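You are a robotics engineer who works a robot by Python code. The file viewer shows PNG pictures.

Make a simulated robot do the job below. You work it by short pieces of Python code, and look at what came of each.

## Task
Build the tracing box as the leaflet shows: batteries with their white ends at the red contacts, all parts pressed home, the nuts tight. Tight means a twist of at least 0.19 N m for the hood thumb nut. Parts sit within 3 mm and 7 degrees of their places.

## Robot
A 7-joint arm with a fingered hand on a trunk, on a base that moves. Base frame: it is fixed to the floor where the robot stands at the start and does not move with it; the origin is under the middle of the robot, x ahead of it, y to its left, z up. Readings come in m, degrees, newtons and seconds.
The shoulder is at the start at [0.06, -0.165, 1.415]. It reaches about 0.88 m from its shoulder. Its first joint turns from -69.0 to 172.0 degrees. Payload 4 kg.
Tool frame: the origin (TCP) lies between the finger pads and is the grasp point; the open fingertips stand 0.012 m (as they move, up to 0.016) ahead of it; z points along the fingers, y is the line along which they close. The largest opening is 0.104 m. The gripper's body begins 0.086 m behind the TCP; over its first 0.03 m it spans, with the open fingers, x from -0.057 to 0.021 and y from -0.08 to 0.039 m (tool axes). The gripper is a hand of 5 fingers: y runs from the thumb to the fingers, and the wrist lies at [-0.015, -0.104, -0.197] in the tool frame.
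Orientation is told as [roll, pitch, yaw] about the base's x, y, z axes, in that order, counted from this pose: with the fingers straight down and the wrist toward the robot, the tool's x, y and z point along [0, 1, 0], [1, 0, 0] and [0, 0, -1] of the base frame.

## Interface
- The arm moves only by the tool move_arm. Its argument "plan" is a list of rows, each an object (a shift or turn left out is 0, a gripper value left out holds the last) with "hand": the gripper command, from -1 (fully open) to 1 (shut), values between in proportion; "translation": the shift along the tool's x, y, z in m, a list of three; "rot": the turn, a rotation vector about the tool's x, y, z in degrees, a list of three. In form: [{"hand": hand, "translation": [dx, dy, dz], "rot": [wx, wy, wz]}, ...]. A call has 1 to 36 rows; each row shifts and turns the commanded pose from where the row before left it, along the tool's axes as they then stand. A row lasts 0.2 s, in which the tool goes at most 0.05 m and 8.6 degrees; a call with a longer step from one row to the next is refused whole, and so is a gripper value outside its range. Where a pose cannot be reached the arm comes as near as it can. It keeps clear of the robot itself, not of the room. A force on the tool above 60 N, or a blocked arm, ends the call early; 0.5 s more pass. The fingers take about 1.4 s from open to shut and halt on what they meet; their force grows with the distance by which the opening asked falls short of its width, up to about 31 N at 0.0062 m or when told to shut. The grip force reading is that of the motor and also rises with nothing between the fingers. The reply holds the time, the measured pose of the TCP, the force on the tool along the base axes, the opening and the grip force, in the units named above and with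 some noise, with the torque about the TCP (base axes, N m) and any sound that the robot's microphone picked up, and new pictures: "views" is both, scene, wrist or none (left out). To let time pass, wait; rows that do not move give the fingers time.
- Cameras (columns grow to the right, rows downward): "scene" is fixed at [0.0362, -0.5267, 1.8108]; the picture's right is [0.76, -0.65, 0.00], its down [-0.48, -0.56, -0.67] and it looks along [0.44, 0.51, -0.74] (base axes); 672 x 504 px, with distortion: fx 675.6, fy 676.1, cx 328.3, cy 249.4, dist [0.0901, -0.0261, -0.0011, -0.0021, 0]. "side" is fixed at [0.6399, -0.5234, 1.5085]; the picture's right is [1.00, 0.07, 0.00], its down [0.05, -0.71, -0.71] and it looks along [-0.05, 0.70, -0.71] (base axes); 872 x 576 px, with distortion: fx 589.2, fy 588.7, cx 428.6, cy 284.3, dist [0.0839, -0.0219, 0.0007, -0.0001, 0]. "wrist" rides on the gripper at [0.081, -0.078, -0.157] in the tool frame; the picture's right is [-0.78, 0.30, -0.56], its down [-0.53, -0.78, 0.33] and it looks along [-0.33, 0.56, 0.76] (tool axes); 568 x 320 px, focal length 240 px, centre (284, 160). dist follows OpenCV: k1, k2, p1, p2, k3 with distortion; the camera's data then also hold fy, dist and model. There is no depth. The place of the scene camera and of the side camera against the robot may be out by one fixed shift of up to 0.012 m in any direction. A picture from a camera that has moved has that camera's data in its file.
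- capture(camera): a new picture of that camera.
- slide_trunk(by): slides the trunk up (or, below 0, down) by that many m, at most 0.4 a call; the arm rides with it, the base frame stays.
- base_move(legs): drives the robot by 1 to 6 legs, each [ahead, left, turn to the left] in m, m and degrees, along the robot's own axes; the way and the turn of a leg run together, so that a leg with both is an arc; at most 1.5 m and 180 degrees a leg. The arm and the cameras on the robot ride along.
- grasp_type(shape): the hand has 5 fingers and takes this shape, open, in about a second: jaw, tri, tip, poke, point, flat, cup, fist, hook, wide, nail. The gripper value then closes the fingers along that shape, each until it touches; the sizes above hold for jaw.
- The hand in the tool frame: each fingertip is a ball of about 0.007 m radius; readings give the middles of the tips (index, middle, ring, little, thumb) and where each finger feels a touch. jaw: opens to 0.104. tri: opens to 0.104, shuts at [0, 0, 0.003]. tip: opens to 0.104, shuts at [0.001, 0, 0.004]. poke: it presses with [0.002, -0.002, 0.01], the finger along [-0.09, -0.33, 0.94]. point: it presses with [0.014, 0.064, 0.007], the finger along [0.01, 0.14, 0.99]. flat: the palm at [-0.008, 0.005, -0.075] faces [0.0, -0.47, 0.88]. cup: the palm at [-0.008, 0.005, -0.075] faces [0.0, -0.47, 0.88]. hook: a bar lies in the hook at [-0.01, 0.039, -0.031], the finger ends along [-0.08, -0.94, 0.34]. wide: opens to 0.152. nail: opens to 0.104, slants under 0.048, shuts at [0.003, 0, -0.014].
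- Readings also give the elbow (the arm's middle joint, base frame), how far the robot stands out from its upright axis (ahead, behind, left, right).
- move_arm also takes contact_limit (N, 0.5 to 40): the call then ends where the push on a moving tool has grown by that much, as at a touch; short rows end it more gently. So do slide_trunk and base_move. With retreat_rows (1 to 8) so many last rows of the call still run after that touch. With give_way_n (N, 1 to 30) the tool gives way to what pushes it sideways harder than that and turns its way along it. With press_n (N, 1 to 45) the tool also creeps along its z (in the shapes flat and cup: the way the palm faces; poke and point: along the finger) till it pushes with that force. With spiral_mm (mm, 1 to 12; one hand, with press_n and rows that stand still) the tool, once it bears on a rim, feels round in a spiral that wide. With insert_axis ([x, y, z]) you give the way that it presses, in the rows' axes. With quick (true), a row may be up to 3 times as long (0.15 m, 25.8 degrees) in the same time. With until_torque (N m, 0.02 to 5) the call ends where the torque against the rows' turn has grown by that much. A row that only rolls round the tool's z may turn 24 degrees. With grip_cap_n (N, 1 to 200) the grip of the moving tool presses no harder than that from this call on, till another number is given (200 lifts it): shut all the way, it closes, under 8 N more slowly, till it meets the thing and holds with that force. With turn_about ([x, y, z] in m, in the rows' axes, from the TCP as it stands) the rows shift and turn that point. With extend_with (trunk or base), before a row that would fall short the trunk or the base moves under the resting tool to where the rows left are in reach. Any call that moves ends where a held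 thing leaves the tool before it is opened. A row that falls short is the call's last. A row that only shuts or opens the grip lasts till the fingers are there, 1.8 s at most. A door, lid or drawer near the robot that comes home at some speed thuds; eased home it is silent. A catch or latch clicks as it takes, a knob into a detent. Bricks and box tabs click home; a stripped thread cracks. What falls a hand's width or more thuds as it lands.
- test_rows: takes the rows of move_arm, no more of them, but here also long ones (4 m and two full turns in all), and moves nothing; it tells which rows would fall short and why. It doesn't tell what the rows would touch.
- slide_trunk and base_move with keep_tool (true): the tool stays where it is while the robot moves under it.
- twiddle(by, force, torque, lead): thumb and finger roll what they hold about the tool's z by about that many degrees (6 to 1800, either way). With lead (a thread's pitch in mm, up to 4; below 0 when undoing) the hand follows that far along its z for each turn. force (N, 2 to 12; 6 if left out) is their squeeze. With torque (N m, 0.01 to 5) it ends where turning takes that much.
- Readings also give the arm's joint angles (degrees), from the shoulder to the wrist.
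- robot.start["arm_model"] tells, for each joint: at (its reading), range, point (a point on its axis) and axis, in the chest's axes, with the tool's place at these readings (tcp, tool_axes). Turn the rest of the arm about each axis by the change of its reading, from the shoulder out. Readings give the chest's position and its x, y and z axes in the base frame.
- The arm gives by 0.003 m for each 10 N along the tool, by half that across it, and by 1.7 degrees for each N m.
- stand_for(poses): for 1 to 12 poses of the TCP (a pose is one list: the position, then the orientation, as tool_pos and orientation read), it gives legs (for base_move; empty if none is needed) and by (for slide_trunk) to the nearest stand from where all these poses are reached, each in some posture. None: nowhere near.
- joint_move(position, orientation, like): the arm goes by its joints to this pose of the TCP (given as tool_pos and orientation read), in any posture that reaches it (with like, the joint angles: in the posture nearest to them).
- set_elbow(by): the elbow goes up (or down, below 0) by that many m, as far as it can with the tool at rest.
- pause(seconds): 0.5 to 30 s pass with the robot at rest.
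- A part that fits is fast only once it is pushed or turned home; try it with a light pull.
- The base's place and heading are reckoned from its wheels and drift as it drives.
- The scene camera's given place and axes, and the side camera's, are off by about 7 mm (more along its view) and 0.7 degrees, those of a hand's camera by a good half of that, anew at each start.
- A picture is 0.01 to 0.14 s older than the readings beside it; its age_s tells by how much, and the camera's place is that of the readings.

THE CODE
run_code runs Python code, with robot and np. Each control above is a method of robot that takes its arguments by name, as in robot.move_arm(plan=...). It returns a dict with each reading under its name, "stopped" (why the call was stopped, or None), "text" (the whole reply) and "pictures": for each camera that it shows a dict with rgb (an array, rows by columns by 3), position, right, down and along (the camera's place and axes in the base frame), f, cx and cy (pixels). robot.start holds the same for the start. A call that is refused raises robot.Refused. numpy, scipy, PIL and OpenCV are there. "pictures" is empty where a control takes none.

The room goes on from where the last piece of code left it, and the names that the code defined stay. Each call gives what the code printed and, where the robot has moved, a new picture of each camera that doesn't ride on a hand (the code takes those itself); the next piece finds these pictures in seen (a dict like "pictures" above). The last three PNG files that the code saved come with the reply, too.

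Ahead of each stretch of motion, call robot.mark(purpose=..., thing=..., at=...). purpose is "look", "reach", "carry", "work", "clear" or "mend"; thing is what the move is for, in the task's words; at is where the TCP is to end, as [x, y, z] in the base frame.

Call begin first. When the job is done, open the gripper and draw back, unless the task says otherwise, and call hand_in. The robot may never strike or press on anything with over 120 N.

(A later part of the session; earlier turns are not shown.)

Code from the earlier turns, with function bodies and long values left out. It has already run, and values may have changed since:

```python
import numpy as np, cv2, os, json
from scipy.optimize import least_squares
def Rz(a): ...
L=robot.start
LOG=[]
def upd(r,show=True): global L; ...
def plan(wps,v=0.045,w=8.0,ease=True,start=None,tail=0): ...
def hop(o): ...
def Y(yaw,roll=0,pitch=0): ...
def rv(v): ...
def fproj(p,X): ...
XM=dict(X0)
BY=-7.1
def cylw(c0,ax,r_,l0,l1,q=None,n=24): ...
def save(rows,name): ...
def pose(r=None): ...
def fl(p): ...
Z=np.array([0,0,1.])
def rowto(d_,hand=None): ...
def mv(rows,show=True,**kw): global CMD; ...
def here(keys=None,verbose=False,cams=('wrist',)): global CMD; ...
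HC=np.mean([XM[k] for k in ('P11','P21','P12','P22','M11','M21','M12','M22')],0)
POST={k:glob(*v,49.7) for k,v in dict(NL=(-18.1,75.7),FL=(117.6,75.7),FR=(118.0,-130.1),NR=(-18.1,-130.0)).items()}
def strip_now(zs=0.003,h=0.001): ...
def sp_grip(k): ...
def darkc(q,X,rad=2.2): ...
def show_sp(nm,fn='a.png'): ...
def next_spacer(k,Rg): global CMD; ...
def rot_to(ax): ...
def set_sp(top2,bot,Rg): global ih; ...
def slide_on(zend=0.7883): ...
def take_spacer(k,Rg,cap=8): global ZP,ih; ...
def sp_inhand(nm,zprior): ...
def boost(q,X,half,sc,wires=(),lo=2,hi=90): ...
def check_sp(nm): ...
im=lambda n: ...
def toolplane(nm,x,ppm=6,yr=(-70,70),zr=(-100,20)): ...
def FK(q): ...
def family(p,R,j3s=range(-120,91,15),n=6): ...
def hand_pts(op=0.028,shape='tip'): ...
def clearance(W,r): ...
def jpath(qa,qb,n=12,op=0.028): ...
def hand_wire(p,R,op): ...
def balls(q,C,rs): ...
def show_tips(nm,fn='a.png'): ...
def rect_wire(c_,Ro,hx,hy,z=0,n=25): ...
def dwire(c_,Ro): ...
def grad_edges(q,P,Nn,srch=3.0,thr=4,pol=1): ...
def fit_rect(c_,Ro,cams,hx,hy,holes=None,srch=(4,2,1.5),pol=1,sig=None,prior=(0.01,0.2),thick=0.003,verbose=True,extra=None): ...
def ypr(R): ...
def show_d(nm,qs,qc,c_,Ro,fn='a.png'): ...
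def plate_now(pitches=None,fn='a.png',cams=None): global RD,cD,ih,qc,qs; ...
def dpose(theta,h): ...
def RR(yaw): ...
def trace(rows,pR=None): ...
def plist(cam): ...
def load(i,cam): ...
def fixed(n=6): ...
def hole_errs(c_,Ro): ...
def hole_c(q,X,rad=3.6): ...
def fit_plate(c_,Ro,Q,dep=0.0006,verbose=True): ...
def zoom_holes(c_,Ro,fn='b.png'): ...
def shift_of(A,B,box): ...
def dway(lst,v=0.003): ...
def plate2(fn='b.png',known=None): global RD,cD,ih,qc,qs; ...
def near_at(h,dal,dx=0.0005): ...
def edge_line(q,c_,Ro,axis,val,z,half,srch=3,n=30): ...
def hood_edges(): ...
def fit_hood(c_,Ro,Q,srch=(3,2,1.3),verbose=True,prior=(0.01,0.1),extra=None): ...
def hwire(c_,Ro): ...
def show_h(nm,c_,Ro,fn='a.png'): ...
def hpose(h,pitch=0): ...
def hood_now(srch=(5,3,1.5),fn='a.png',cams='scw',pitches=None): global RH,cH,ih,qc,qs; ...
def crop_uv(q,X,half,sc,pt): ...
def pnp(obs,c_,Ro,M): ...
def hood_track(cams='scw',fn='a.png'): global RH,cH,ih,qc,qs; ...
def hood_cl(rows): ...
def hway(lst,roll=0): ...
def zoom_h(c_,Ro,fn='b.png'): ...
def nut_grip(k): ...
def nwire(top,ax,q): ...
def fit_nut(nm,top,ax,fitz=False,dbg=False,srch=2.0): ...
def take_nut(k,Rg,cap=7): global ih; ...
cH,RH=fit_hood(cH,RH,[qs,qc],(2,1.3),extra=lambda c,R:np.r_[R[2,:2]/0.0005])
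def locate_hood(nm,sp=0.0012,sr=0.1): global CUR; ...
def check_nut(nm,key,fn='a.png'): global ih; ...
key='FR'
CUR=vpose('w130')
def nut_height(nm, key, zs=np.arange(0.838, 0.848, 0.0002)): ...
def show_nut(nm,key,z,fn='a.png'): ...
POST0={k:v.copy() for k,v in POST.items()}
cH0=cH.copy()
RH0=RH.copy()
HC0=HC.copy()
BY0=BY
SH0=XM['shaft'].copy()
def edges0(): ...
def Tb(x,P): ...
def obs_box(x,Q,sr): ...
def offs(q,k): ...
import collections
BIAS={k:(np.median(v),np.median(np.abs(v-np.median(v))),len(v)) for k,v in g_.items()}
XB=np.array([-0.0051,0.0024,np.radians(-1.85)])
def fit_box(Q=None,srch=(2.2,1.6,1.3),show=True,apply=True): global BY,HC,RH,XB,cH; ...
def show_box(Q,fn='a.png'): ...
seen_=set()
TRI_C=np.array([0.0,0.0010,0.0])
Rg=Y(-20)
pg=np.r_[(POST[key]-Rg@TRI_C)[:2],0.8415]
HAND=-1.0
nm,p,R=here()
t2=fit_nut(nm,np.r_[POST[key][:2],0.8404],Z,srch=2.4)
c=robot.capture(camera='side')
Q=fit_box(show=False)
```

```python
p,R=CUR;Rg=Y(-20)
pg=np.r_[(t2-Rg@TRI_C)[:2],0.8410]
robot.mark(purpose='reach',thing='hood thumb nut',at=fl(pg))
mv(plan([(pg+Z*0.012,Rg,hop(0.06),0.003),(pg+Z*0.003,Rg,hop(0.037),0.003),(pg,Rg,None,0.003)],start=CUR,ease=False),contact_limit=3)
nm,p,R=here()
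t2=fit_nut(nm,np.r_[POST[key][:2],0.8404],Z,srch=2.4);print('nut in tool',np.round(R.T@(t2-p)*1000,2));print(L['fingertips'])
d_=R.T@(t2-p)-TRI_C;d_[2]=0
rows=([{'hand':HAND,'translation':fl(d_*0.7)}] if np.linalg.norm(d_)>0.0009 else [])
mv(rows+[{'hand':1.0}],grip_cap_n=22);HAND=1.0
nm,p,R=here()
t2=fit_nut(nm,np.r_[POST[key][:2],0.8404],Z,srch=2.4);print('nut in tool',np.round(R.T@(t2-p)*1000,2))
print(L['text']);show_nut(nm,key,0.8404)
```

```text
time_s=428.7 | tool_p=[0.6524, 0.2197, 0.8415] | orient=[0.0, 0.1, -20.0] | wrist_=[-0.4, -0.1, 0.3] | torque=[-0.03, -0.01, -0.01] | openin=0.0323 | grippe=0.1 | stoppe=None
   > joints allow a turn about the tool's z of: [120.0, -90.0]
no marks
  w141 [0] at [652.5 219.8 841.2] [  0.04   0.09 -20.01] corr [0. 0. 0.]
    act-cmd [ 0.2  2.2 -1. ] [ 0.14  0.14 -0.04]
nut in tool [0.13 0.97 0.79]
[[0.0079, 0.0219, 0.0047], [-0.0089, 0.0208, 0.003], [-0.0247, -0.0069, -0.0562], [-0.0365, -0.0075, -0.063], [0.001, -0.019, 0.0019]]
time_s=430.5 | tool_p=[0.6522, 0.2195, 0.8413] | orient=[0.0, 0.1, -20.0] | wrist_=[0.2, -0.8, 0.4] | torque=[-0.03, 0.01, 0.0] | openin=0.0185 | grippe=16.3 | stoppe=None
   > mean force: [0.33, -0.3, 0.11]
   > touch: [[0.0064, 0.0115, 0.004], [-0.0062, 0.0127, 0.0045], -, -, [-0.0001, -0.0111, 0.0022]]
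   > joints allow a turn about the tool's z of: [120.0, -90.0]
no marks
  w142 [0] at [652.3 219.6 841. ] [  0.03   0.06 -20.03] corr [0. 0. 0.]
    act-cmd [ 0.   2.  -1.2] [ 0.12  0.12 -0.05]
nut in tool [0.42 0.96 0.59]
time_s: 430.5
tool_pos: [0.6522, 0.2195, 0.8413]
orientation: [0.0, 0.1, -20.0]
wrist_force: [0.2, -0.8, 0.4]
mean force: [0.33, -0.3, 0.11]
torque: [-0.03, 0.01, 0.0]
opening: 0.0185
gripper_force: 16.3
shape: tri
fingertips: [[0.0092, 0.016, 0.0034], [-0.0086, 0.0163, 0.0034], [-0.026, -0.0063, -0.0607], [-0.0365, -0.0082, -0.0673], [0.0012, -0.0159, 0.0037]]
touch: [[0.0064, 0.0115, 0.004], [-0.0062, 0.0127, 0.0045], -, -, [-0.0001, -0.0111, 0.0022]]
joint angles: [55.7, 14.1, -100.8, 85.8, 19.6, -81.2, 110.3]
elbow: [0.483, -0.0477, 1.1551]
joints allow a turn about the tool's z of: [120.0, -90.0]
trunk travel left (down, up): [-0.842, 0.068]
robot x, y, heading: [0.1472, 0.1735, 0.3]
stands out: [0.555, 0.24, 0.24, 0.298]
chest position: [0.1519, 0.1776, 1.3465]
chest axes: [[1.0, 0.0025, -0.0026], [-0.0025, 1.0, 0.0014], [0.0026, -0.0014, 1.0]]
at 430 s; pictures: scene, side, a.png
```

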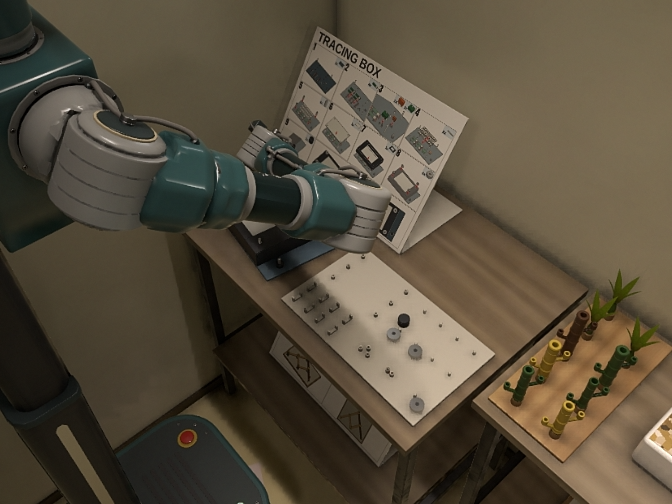

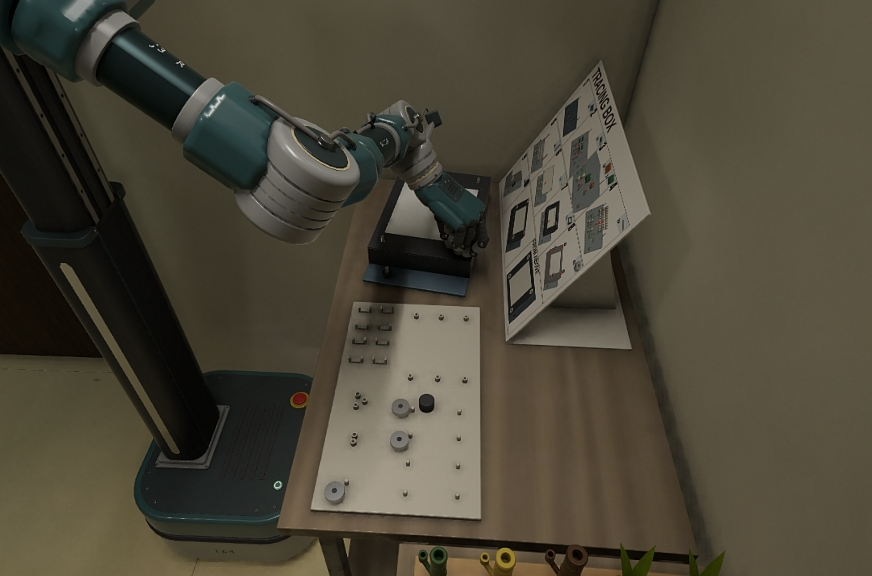

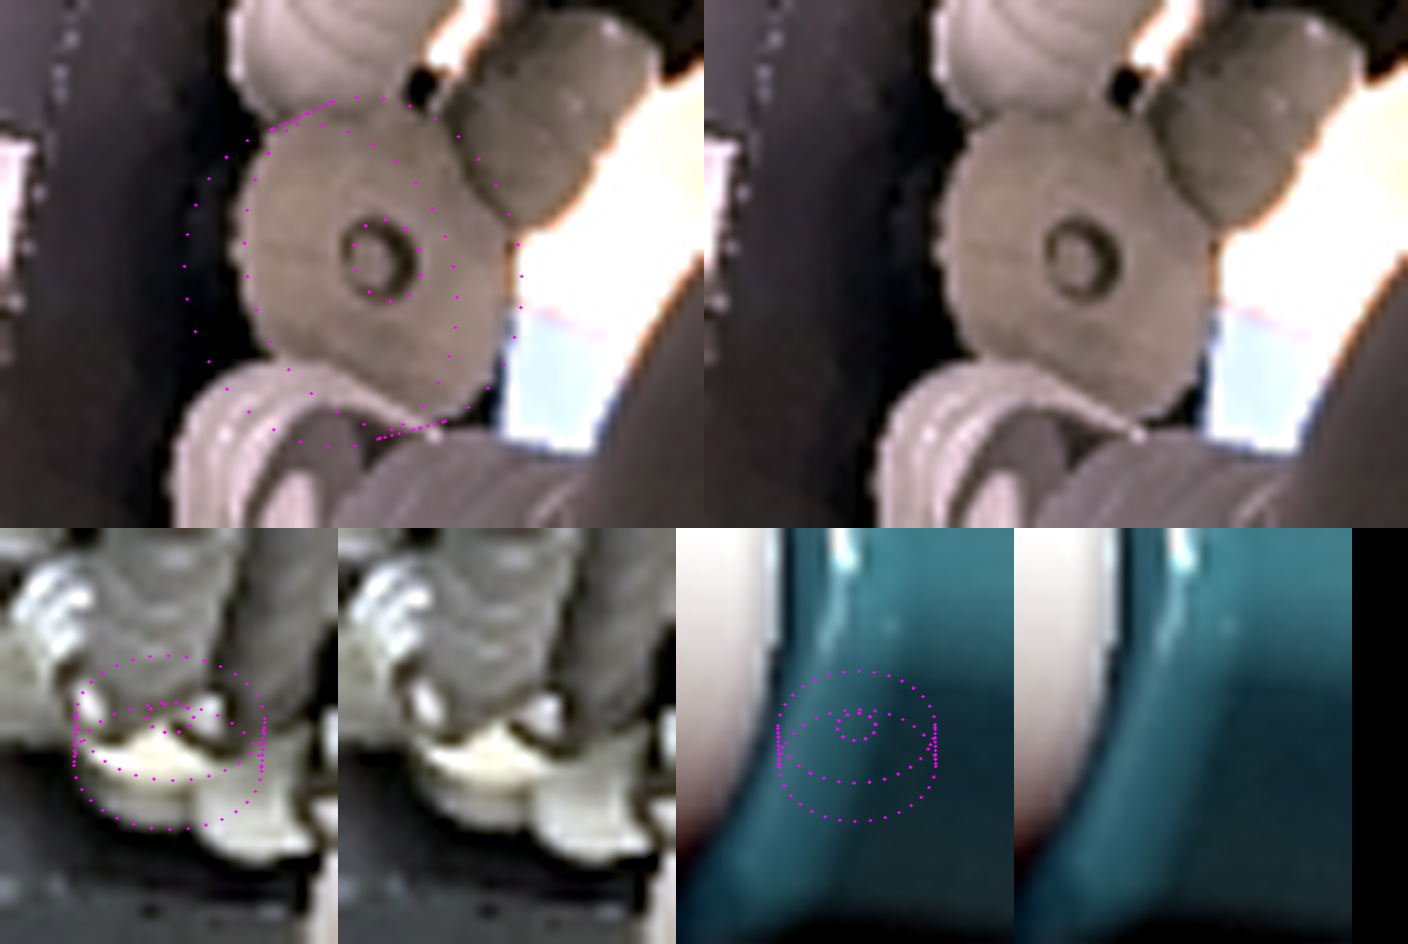

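```python
robot.mark(purpose='work',thing='hood thumb nut',at=fl(CUR[0]))
AX=[0.0003,0.001,0.0]
r=mv([{'hand':1.0,'rot':[0,0,2.7]} for i in range(6)],until_torque=0.23,turn_about=AX);CMD=None
print(r['text'])
nm,p,R=here()
show_nut(nm,key,0.8404)
```

```text
time_s=432.2 | tool_p=[0.6517, 0.2217, 0.8415] | orient=[0.2, -0.3, -35.8] | wrist_=[4.0, 1.9, 0.3] | torque=[-0.07, -0.06, 0.11] | openin=0.0173 | grippe=21.8 | stoppe=None
   > touch: [[0.0073, 0.0107, 0.0027], [-0.0062, 0.0139, 0.0044], -, -, [-0.0031, -0.0106, 0.0016]]
   > joints allow a turn about the tool's z of: [100.0, -110.0]
time_s: 432.2
tool_pos: [0.6517, 0.2217, 0.8415]
orientation: [0.2, -0.3, -35.8]
wrist_force: [4.0, 1.9, 0.3]
torque: [-0.07, -0.06, 0.11]
opening: 0.0173
gripper_force: 21.8
shape: tri
fingertips: [[0.0094, 0.0142, 0.0034], [-0.0082, 0.0176, 0.0028], [-0.0253, -0.0035, -0.0653], [-0.0365, -0.0063, -0.0703], [-0.003, -0.015, 0.0027]]
touch: [[0.0073, 0.0107, 0.0027], [-0.0062, 0.0139, 0.0044], -, -, [-0.0031, -0.0106, 0.0016]]
joint angles: [53.3, 9.7, -96.9, 80.7, 21.3, -90.5, 119.7]
elbow: [0.4764, -0.023, 1.1434]
joints allow a turn about the tool's z of: [100.0, -110.0]
trunk travel left (down, up): [-0.842, 0.068]
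robot x, y, heading: [0.1472, 0.1736, 0.4]
stands out: [0.55, 0.24, 0.24, 0.27]
chest position: [0.1525, 0.1776, 1.3463]
chest axes: [[1.0, 0.0027, -0.0035], [-0.0027, 1.0, 0.0007], [0.0035, -0.0007, 1.0]]
no marks
  w143 [0] at [652.1 221.6 841.6] [  0.31  -0.3  -35.86] corr [0. 0. 0.]
    cmd reset
at 432 s; pictures: scene, side, a.png
```

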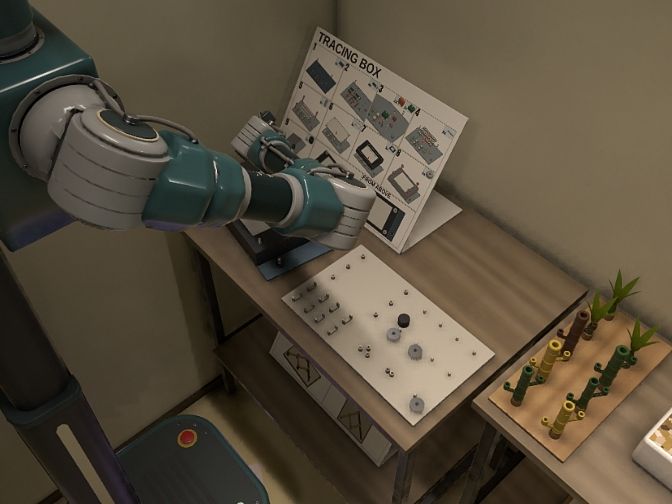

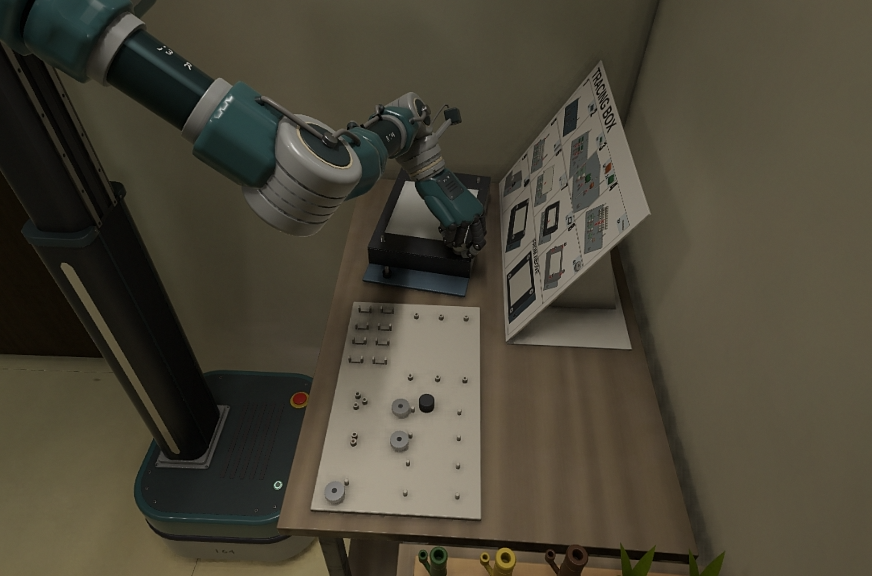

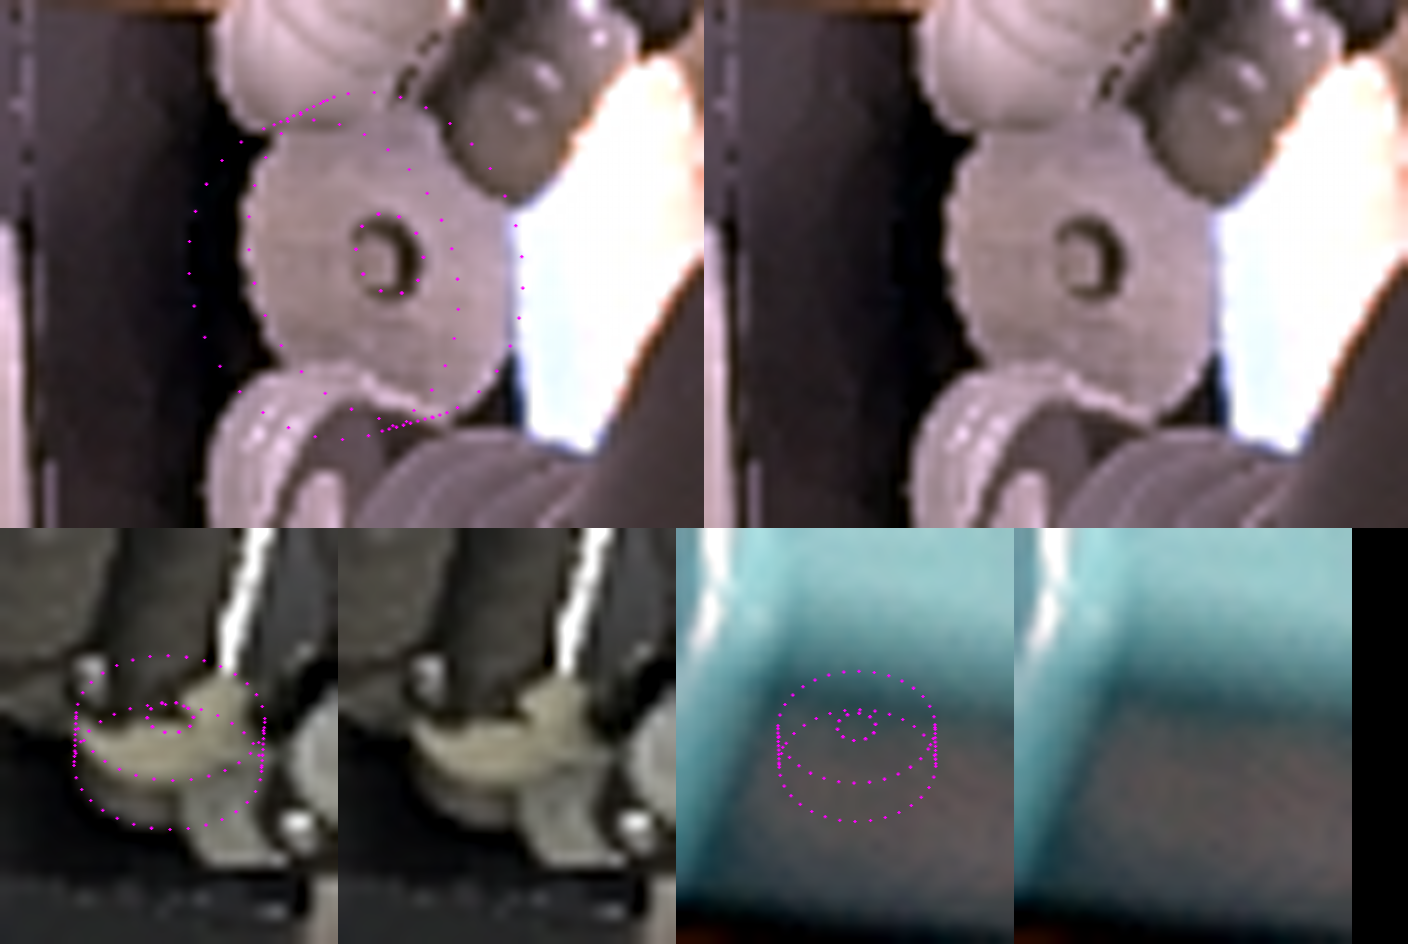

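```python
def circ(ft):
    P=np.array(ft)[[0,1,4],:2];r_=np.array([0,0,0.0004])
    f=lambda x:np.linalg.norm(P-x[:2],axis=1)-x[2]-r_
    return least_squares(f,[0,0,0.018]).x
def tw_state(r):
    p,R=pose(r);F=R.T@np.array(r['wrist_force']);T=R.T@np.array(r['torque']);c=circ(r['fingertips']);ft=np.array(r['fingertips'])*1000
    Tn=-(T[2]-(c[0]*F[1]-c[1]*F[0]))
    print(f"   yaw {r['orientation'][2]} T {Tn:.3f} F {np.round(F,1)} grip {r['gripper_force']} c {np.round(c*1000,1)} idx {ft[0]} mid {ft[1]} th {ft[4]} touch {[i for i,t in enumerate(r.get('touch') or []) if t]} {r['stopped'] or ''} {r.get('heard','')}")
    return Tn,F,c
Tn,F,c=tw_state(L)
for i in range(2):
    d_=np.clip((F[:2]-[1.5,0])/3000,-0.001,0.001)
    rows=[{'hand':1.0,'rot':[0,0,3.0],'translation':[d_[0]/2,d_[1]/2,0]} for j in range(2)]
    r=mv(rows,show=False,turn_about=[0.0,0.011,0.0],grip_cap_n=14);CMD=None
    Tn,F,c=tw_state(r)
    if r['stopped'] or Tn>0.22 or np.linalg.norm(F[:2])>5: break
nm,p,R=here();show_nut(nm,key,0.8404);Q=fit_box(show=False)
```

```text
yaw -35.8 T 0.098 F [ 3.9  2.1 -0.3] grip 21.8 c [-2.1  2.1 16.7] idx [ 9.4 14.2  3.4] mid [-8.2 17.6  2.8] th [ -3.  -15.    2.7] touch [0, 1, 4]  
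   yaw -41.8 T 0.186 F [0.6 1.4 0. ] grip 14.5 c [-2.1  1.9 16.8] idx [ 9.4 14.2  3.4] mid [-9.5 17.   3.9] th [ -1.9 -15.3   2.1] touch [0, 1, 4]  
   yaw -47.4 T 0.130 F [ 1.2  2.1 -1. ] grip 14.2 c [-3.8  1.6 17.2] idx [ 8.8 13.3  3.2] mid [-9.3 17.9  3.5] th [  2.4 -14.9   2.4] touch [0, 1, 4]  
no marks
  w144 [0] at [655.8 222.8 839.4] [  0.35  -0.03 -47.41] corr [0. 0. 0.]
    cmd reset
  box [-4.8   2.08] -1.74 change [ 0.31 -0.07] -0.13
at 434 s; pictures: scene, side, a.png
```

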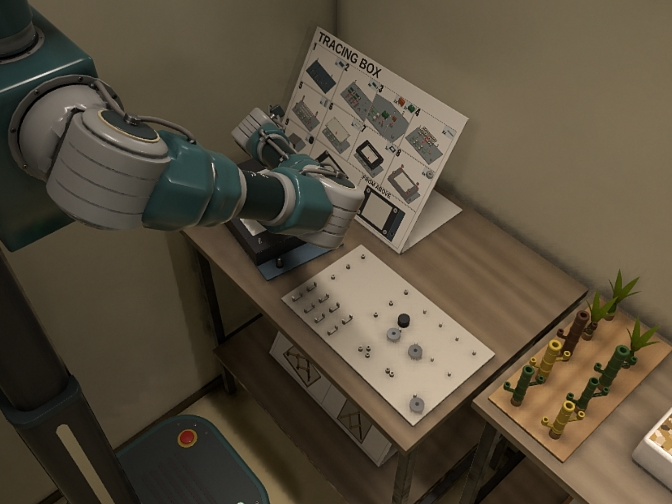

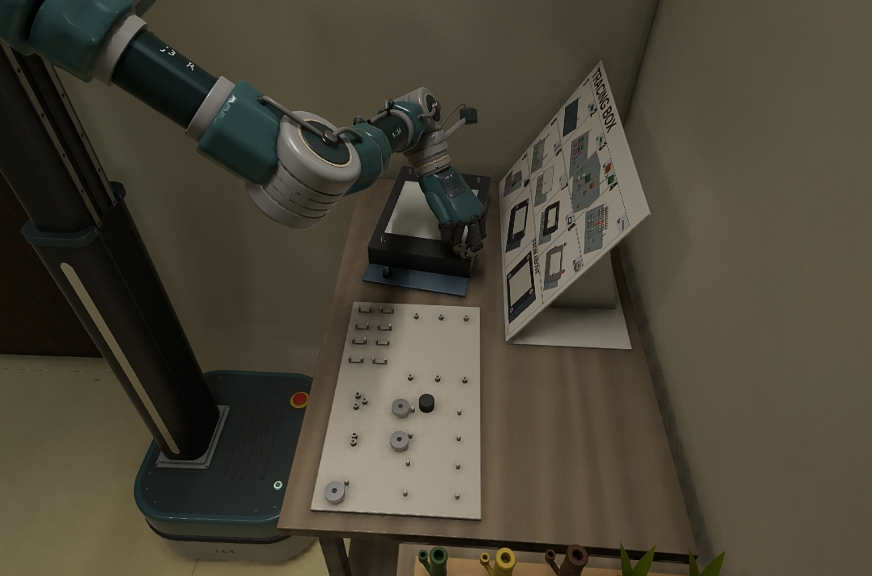

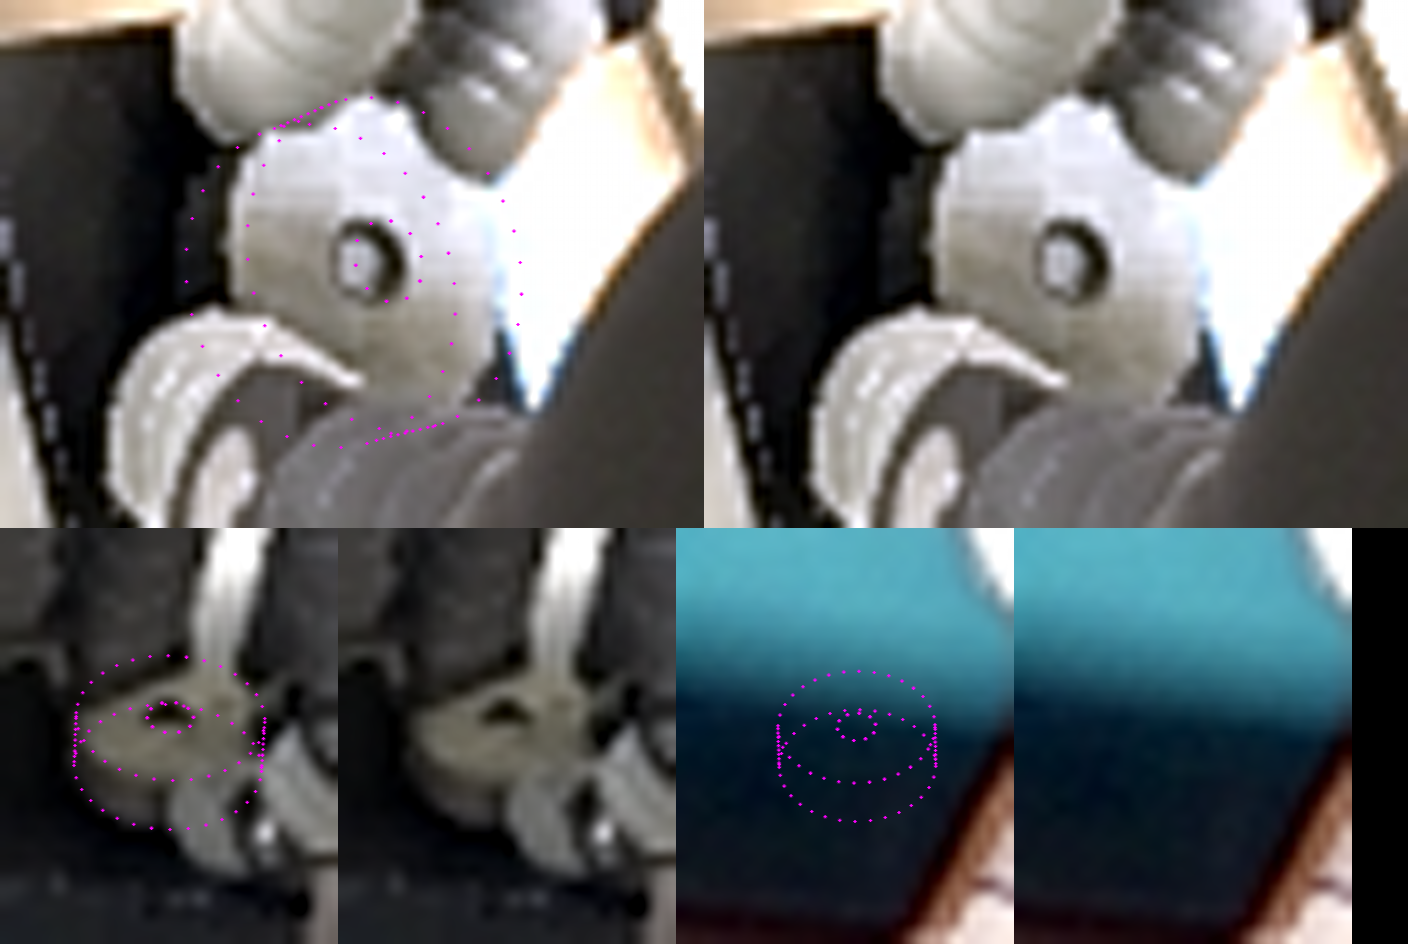

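```python
print([ (l['time_s'],l['torque'],l['wrist_force'],l.get('touch')) for l in LOG[-3:]])
for i in range(2):
    r=upd(robot.pause(seconds=0.5),False);tw_state(r);print(r['time_s'],r['torque'],r['mean force'],r.get('touch'))
```

```text
[(432.2, [-0.07, -0.06, 0.11], [4.0, 1.9, 0.3], [[0.0073, 0.0107, 0.0027], [-0.0062, 0.0139, 0.0044], None, None, [-0.0031, -0.0106, 0.0016]]), (433.1, [-0.01, -0.01, 0.19], [1.4, -0.5, 0.0], [[0.0056, 0.0106, 0.0029], [-0.0078, 0.0133, 0.0041], None, None, [-0.0021, -0.0097, 0.0021]]), (433.8, [-0.07, -0.01, 0.14], [2.3, -0.7, 1.0], [[0.0037, 0.0102, 0.0028], [-0.008, 0.0136, 0.0034], None, None, [0.0001, -0.0107, 0.0019]])]
   yaw -47.5 T 0.133 F [ 3.3  3.1 -2.4] grip 14.1 c [-3.8  1.6 17.2] idx [ 8.8 13.3  3.2] mid [-9.3 17.9  3.5] th [  2.4 -14.9   2.4] touch [0, 1, 4]  
434.3 [-0.01, -0.01, 0.15] [3.55, 0.07, 1.19] [[0.0051, 0.0098, 0.0028], [-0.0081, 0.0142, 0.0032], None, None, [0.0005, -0.01, 0.0017]]
   yaw -47.6 T 0.081 F [ 4.   3.8 -0.7] grip 13.9 c [-3.5  1.7 17.2] idx [ 9.5 13.   2.9] mid [-9.3 17.9  3.5] th [  2.4 -14.9   2.4] touch [0, 1, 4]  
434.9 [-0.09, 0.02, 0.1] [4.85, 0.46, 1.35] [[0.0054, 0.0099, 0.0033], [-0.0075, 0.0142, 0.0039], None, None, [-0.0008, -0.0098, 0.0019]]
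at 435 s; pictures: scene, side
```

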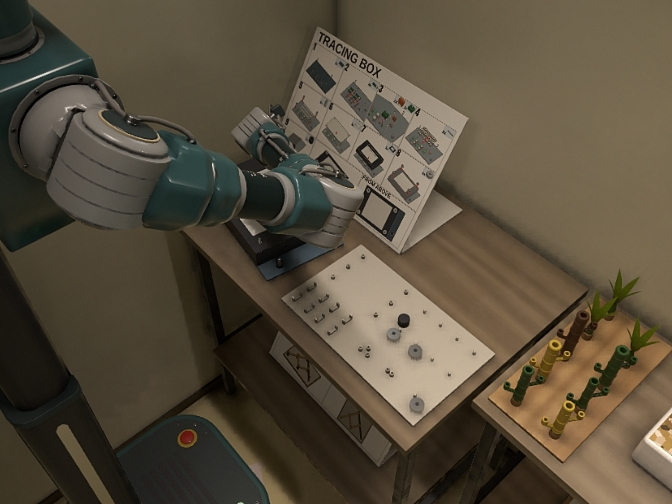

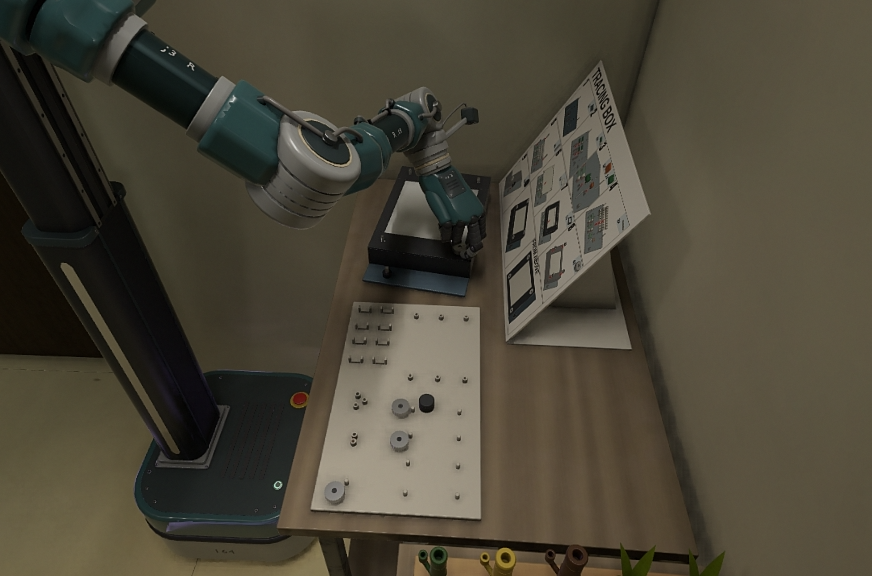

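```python
robot.mark(purpose='mend',thing='hood thumb nut',at=fl(np.r_[POST[key][:2],0.842]))
HAND=hop(0.037);mv([{'hand':HAND}],show=False)
nm,p,R=here();Q=fit_box(show=False)
t2=fit_nut(nm,np.r_[POST[key][:2],0.8404],Z,srch=2.4);print('nut in tool',np.round(R.T@(t2-p)*1000,2),np.round((t2-POST[key])*1000,2),L['wrist_force'],L['fingertips'])
Rg=Y(-12);pg=np.r_[(t2-Rg@TRI_C)[:2],0.8422]
mv(plan([(np.r_[(t2-R@TRI_C)[:2],0.8425],R@rv([0,0,-0.1]),None,0.005),(pg,Rg,None,0.005)],start=CUR,ease=False,tail=1))
nm,p,R=here()
t2=fit_nut(nm,np.r_[POST[key][:2],0.8404],Z,srch=2.4);print('nut in tool',np.round(R.T@(t2-p)*1000,2),np.round((t2-POST[key])*1000,2),L['fingertips'])
show_nut(nm,key,0.8404)
```

```text
no marks
  w145 [0] at [655.8 222.3 841.6] [  0.42  -0.05 -47.62] corr [0. 0. 0.]
    act-cmd [ 0.  -0.5  2.2] [ 0.03 -0.07 -0.22]
  box [-4.9   2.17] -1.7 change [-0.1  0.1] 0.05
nut in tool [-3.75  1.34  1.17] [ 0.45 -0.03  2.45] [0.1, 0.4, 0.8] [[0.0092, 0.0262, 0.0032], [-0.0092, 0.0263, 0.0036], [-0.0253, -0.0068, -0.0568], [-0.0364, -0.0082, -0.0632], [0.0007, -0.0263, 0.0034]]
time_s=438.7 | tool_p=[0.6511, 0.2185, 0.842] | orient=[-0.3, 0.2, -12.2] | wrist_=[0.0, 0.9, -0.2] | torque=[-0.01, -0.03, -0.03] | openin=0.038 | grippe=0.0 | stoppe=None
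   > joints allow a turn about the tool's z of: [120.0, -180.0]
no marks
  w146 [0] at [651.8 219.5 842.7] [ -0.22   0.12 -12.28] corr [0. 0. 0.]
    act-cmd [-1.2  0.   2.8] [-0.17  0.1  -0.49]
nut in tool [0.05 1.24 2.32] [-0.55  0.45  2.45] [[0.0092, 0.0262, 0.0032], [-0.0092, 0.0263, 0.0036], [-0.0256, -0.0074, -0.0558], [-0.0364, -0.0078, -0.062], [0.0007, -0.0263, 0.0034]]
at 439 s; pictures: scene, side, a.png
```

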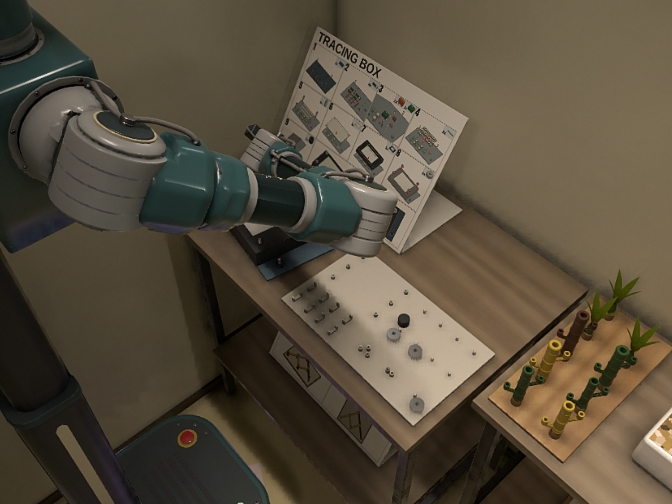

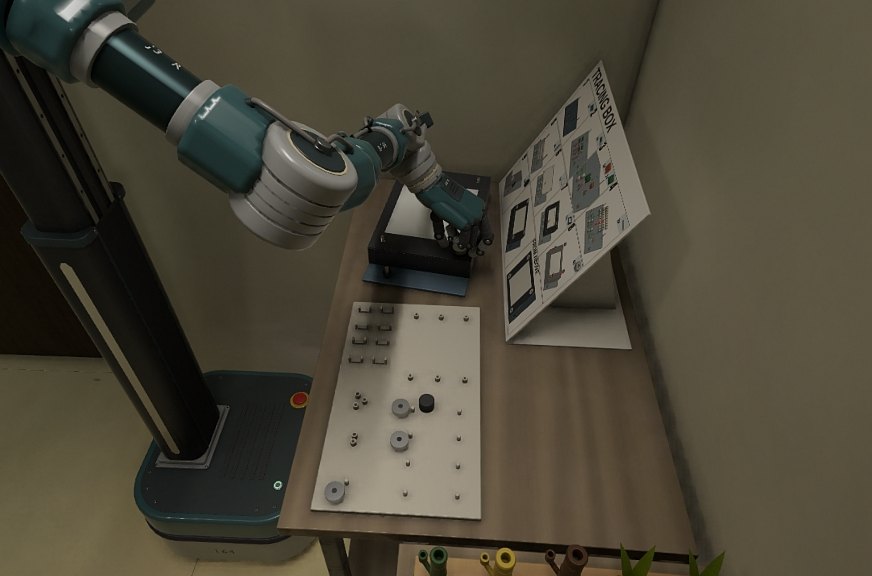

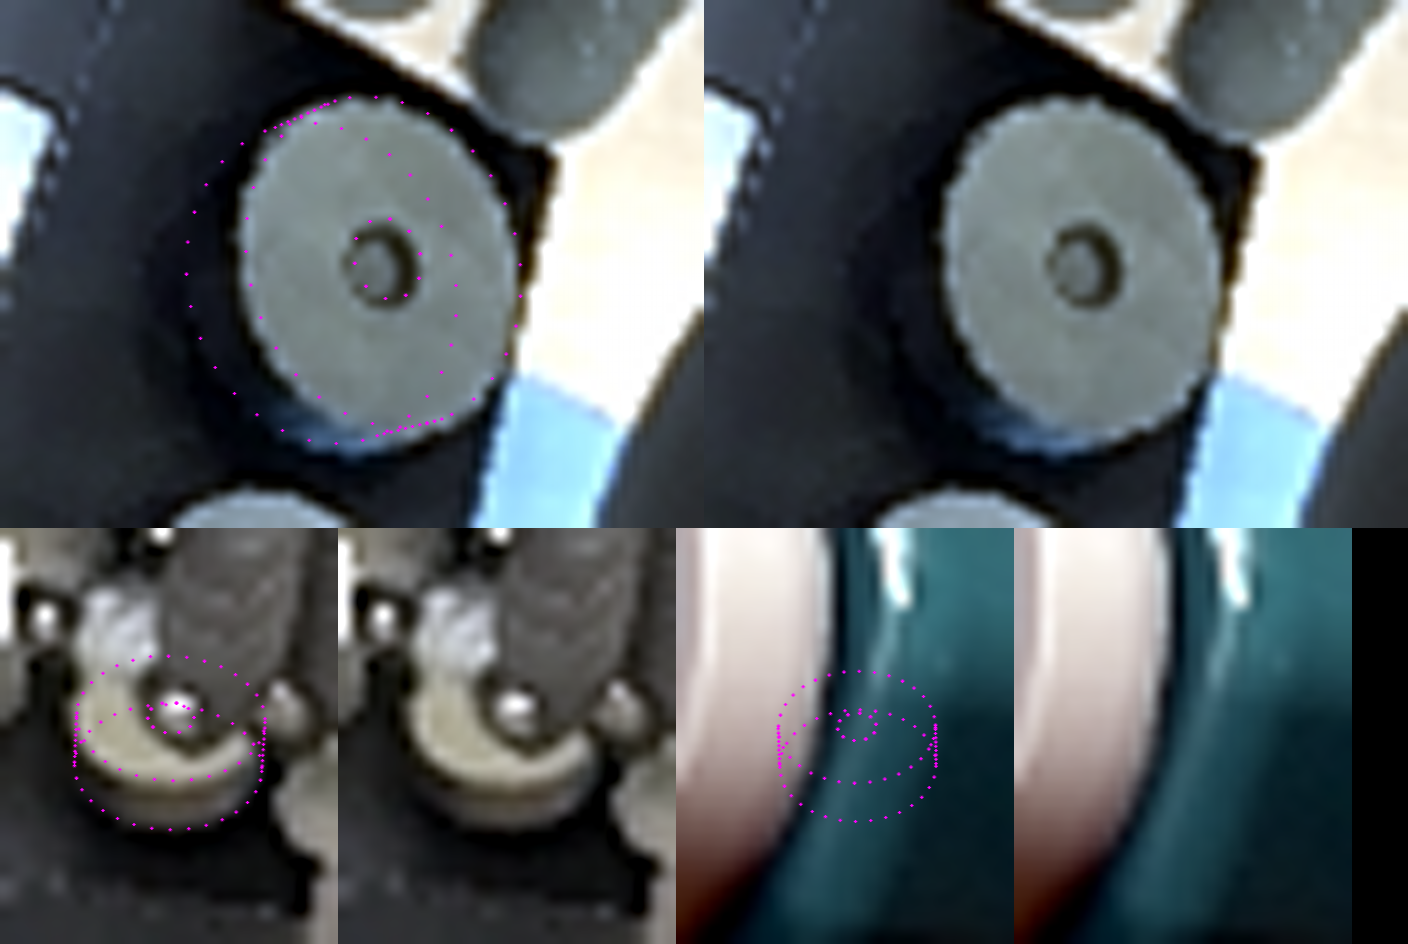

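```python
robot.mark(purpose='work',thing='hood thumb nut',at=fl(np.r_[POST[key][:2],0.840]))
r=mv([rowto(-Z*0.0024),{'hand':1.0},{'hand':1.0},{'hand':1.0}],show=False,grip_cap_n=200);HAND=1.0
Tn,F,c=tw_state(r);print(r['tool_pos'],r.get('touch'))
if not r['stopped'] and np.linalg.norm(F[:2])<4:
    r=mv([{'hand':1.0}]*2+[{'hand':1.0,'rot':[0,0,4.0]} for i in range(6)],show=False,press_n=10,until_torque=0.23,turn_about=[0.0,-0.002,0.0]);CMD=None
    Tn,F,c=tw_state(r);print(r['text'])
nm,p,R=here();show_nut(nm,key,0.8404);Q=fit_box(show=False)
```

```text
yaw -12.2 T 0.106 F [ 2.2  0.3 -1.6] grip 30.2 c [-1.9  1.7 17. ] idx [ 9.1 14.7  4.7] mid [-8.9 17.2  4.2] th [  0.5 -15.6   3.2] touch [0, 1, 4]  
[0.6508, 0.2199, 0.8397] [[0.0051, 0.012, 0.0042], [-0.0079, 0.0128, 0.0043], None, None, [0.0, -0.0098, 0.0033]]
   yaw -35.7 T 0.246 F [ 5.9 -0.7 -9.4] grip 30.9 c [-3.4  2.8 16.6] idx [10.1 12.4  3.1] mid [-10.4  17.8   4.3] th [ -6.8 -13.8   1.7] touch [0, 1, 4]  
time_s: 442.6
tool_pos: [0.6533, 0.2235, 0.8397]
orientation: [0.0, -0.1, -35.7]
wrist_force: [2.9, 5.2, 9.4]
torque: [-0.05, -0.03, 0.26]
opening: 0.0124
gripper_force: 30.9
shape: tri
fingertips: [[0.0101, 0.0124, 0.0031], [-0.0104, 0.0178, 0.0043], [-0.0255, -0.0036, -0.0668], [-0.0367, -0.0047, -0.0705], [-0.0068, -0.0138, 0.0017]]
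touch: [[0.0065, 0.0092, 0.0031], [-0.0083, 0.0124, 0.0053], -, -, [-0.0052, -0.0105, 0.0027]]
joint angles: [51.4, 9.5, -94.1, 79.7, 19.4, -90.7, 117.2]
elbow: [0.4733, -0.0189, 1.1359]
joints allow a turn about the tool's z of: [90.0, -110.0]
trunk travel left (down, up): [-0.842, 0.068]
robot x, y, heading: [0.1473, 0.1736, 0.4]
stands out: [0.55, 0.24, 0.24, 0.266]
chest position: [0.1509, 0.1777, 1.3466]
chest axes: [[1.0, 0.0029, -0.0021], [-0.0029, 1.0, 0.0002], [0.0021, -0.0002, 1.0]]
no marks
  w147 [0] at [653.8 223.1 839.5] [ -0.01  -0.11 -35.74] corr [0. 0. 0.]
    cmd reset
  box [-4.78  2.07] -1.71 change [ 0.12 -0.1 ] -0.01
at 443 s; pictures: scene, side, a.png
```

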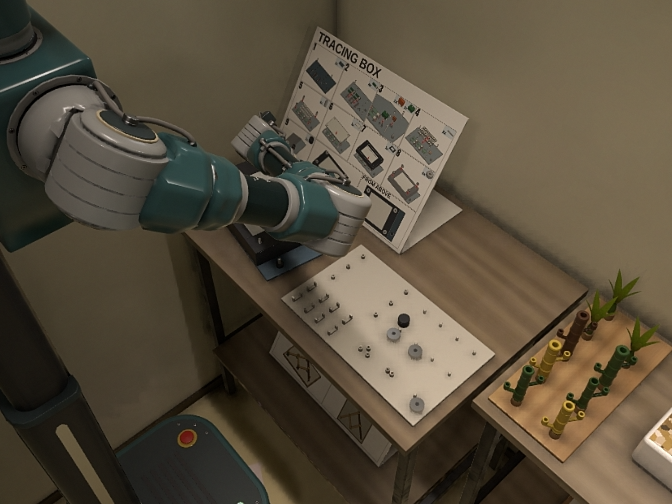

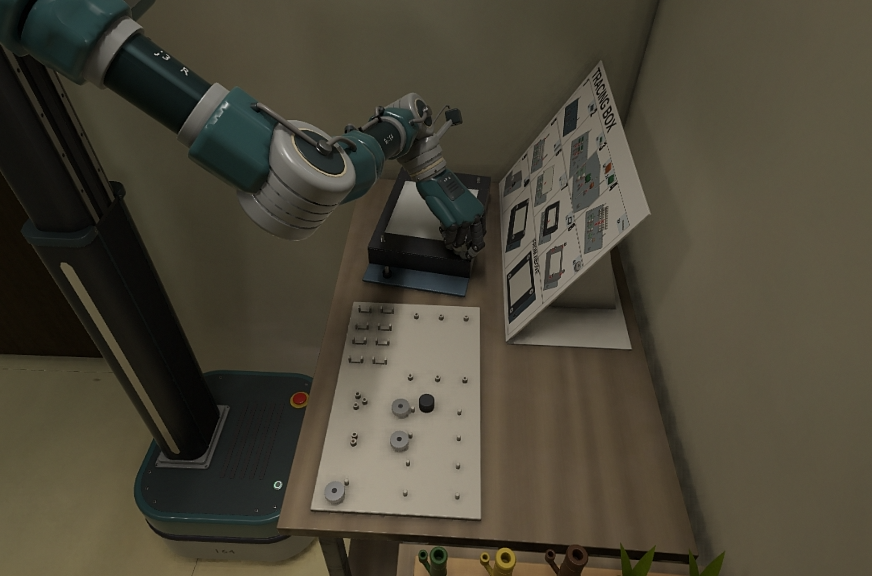

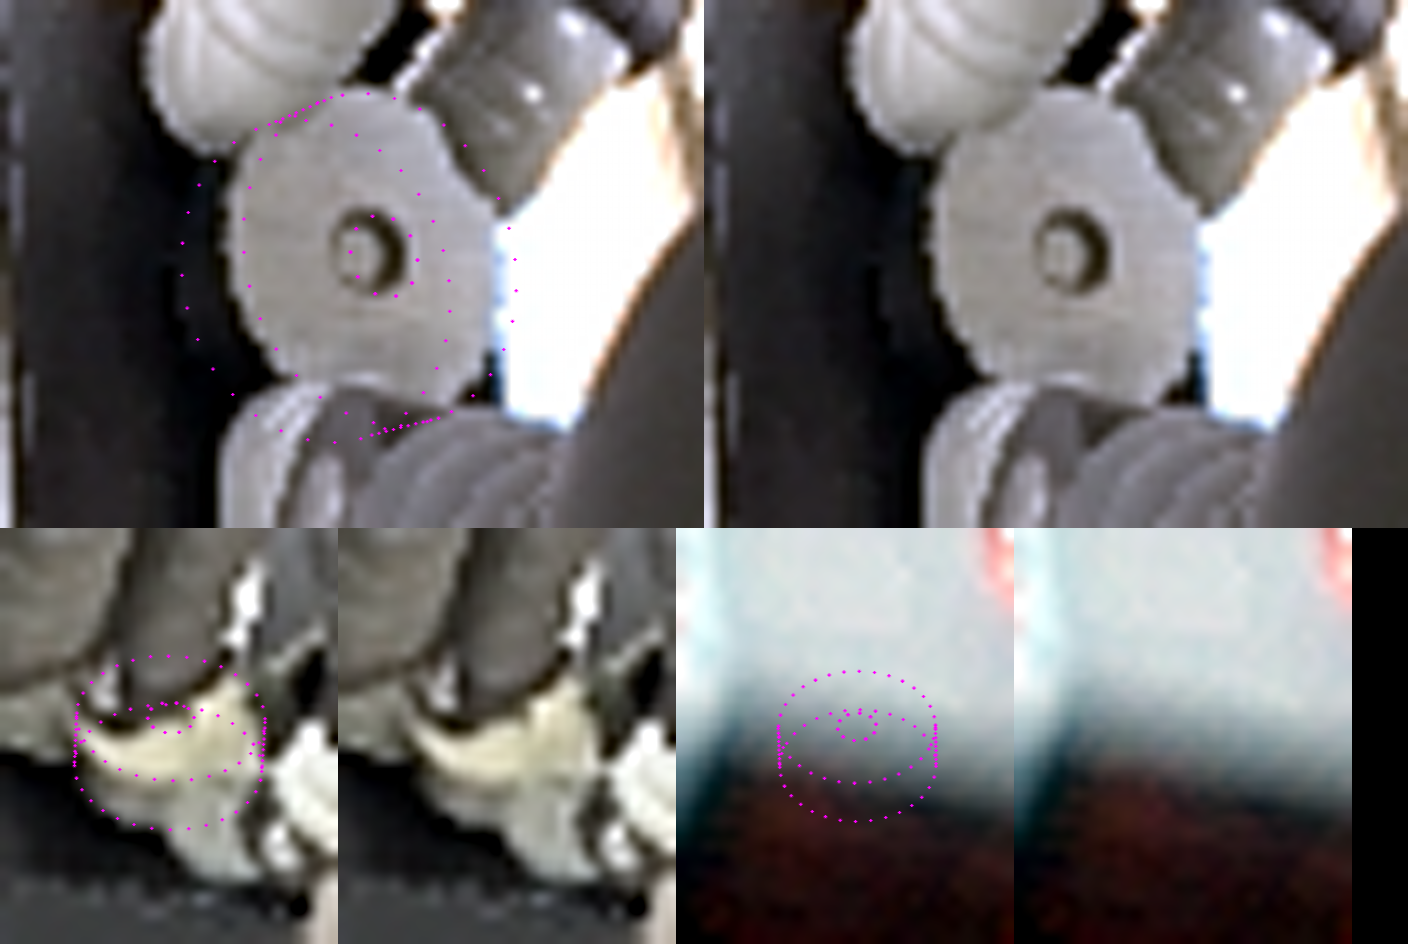

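```python
robot.mark(purpose='clear',thing='hood thumb nut',at=fl(CUR[0]+Z*0.03))
r=mv([rowto(Z*0.0022)],show=False);Tn,F,c=tw_state(r);print(r['tool_pos'],r['torque'],r.get('touch'))
```

```text
yaw -36.3 T 0.055 F [-1.8  0.8 -7.4] grip 31.0 c [ 1.3  2.2 16.6] idx [13.6 13.3  3.9] mid [-4.7 17.6  3.9] th [  0.6 -14.8   3.7] touch [0, 1, 4]  
[0.6511, 0.2187, 0.8395] [0.03, -0.11, 0.05] [[0.011, 0.0109, 0.0049], [-0.0041, 0.0125, 0.0038], None, None, [0.0002, -0.0105, 0.0023]]
at 443 s; pictures: scene, side
```

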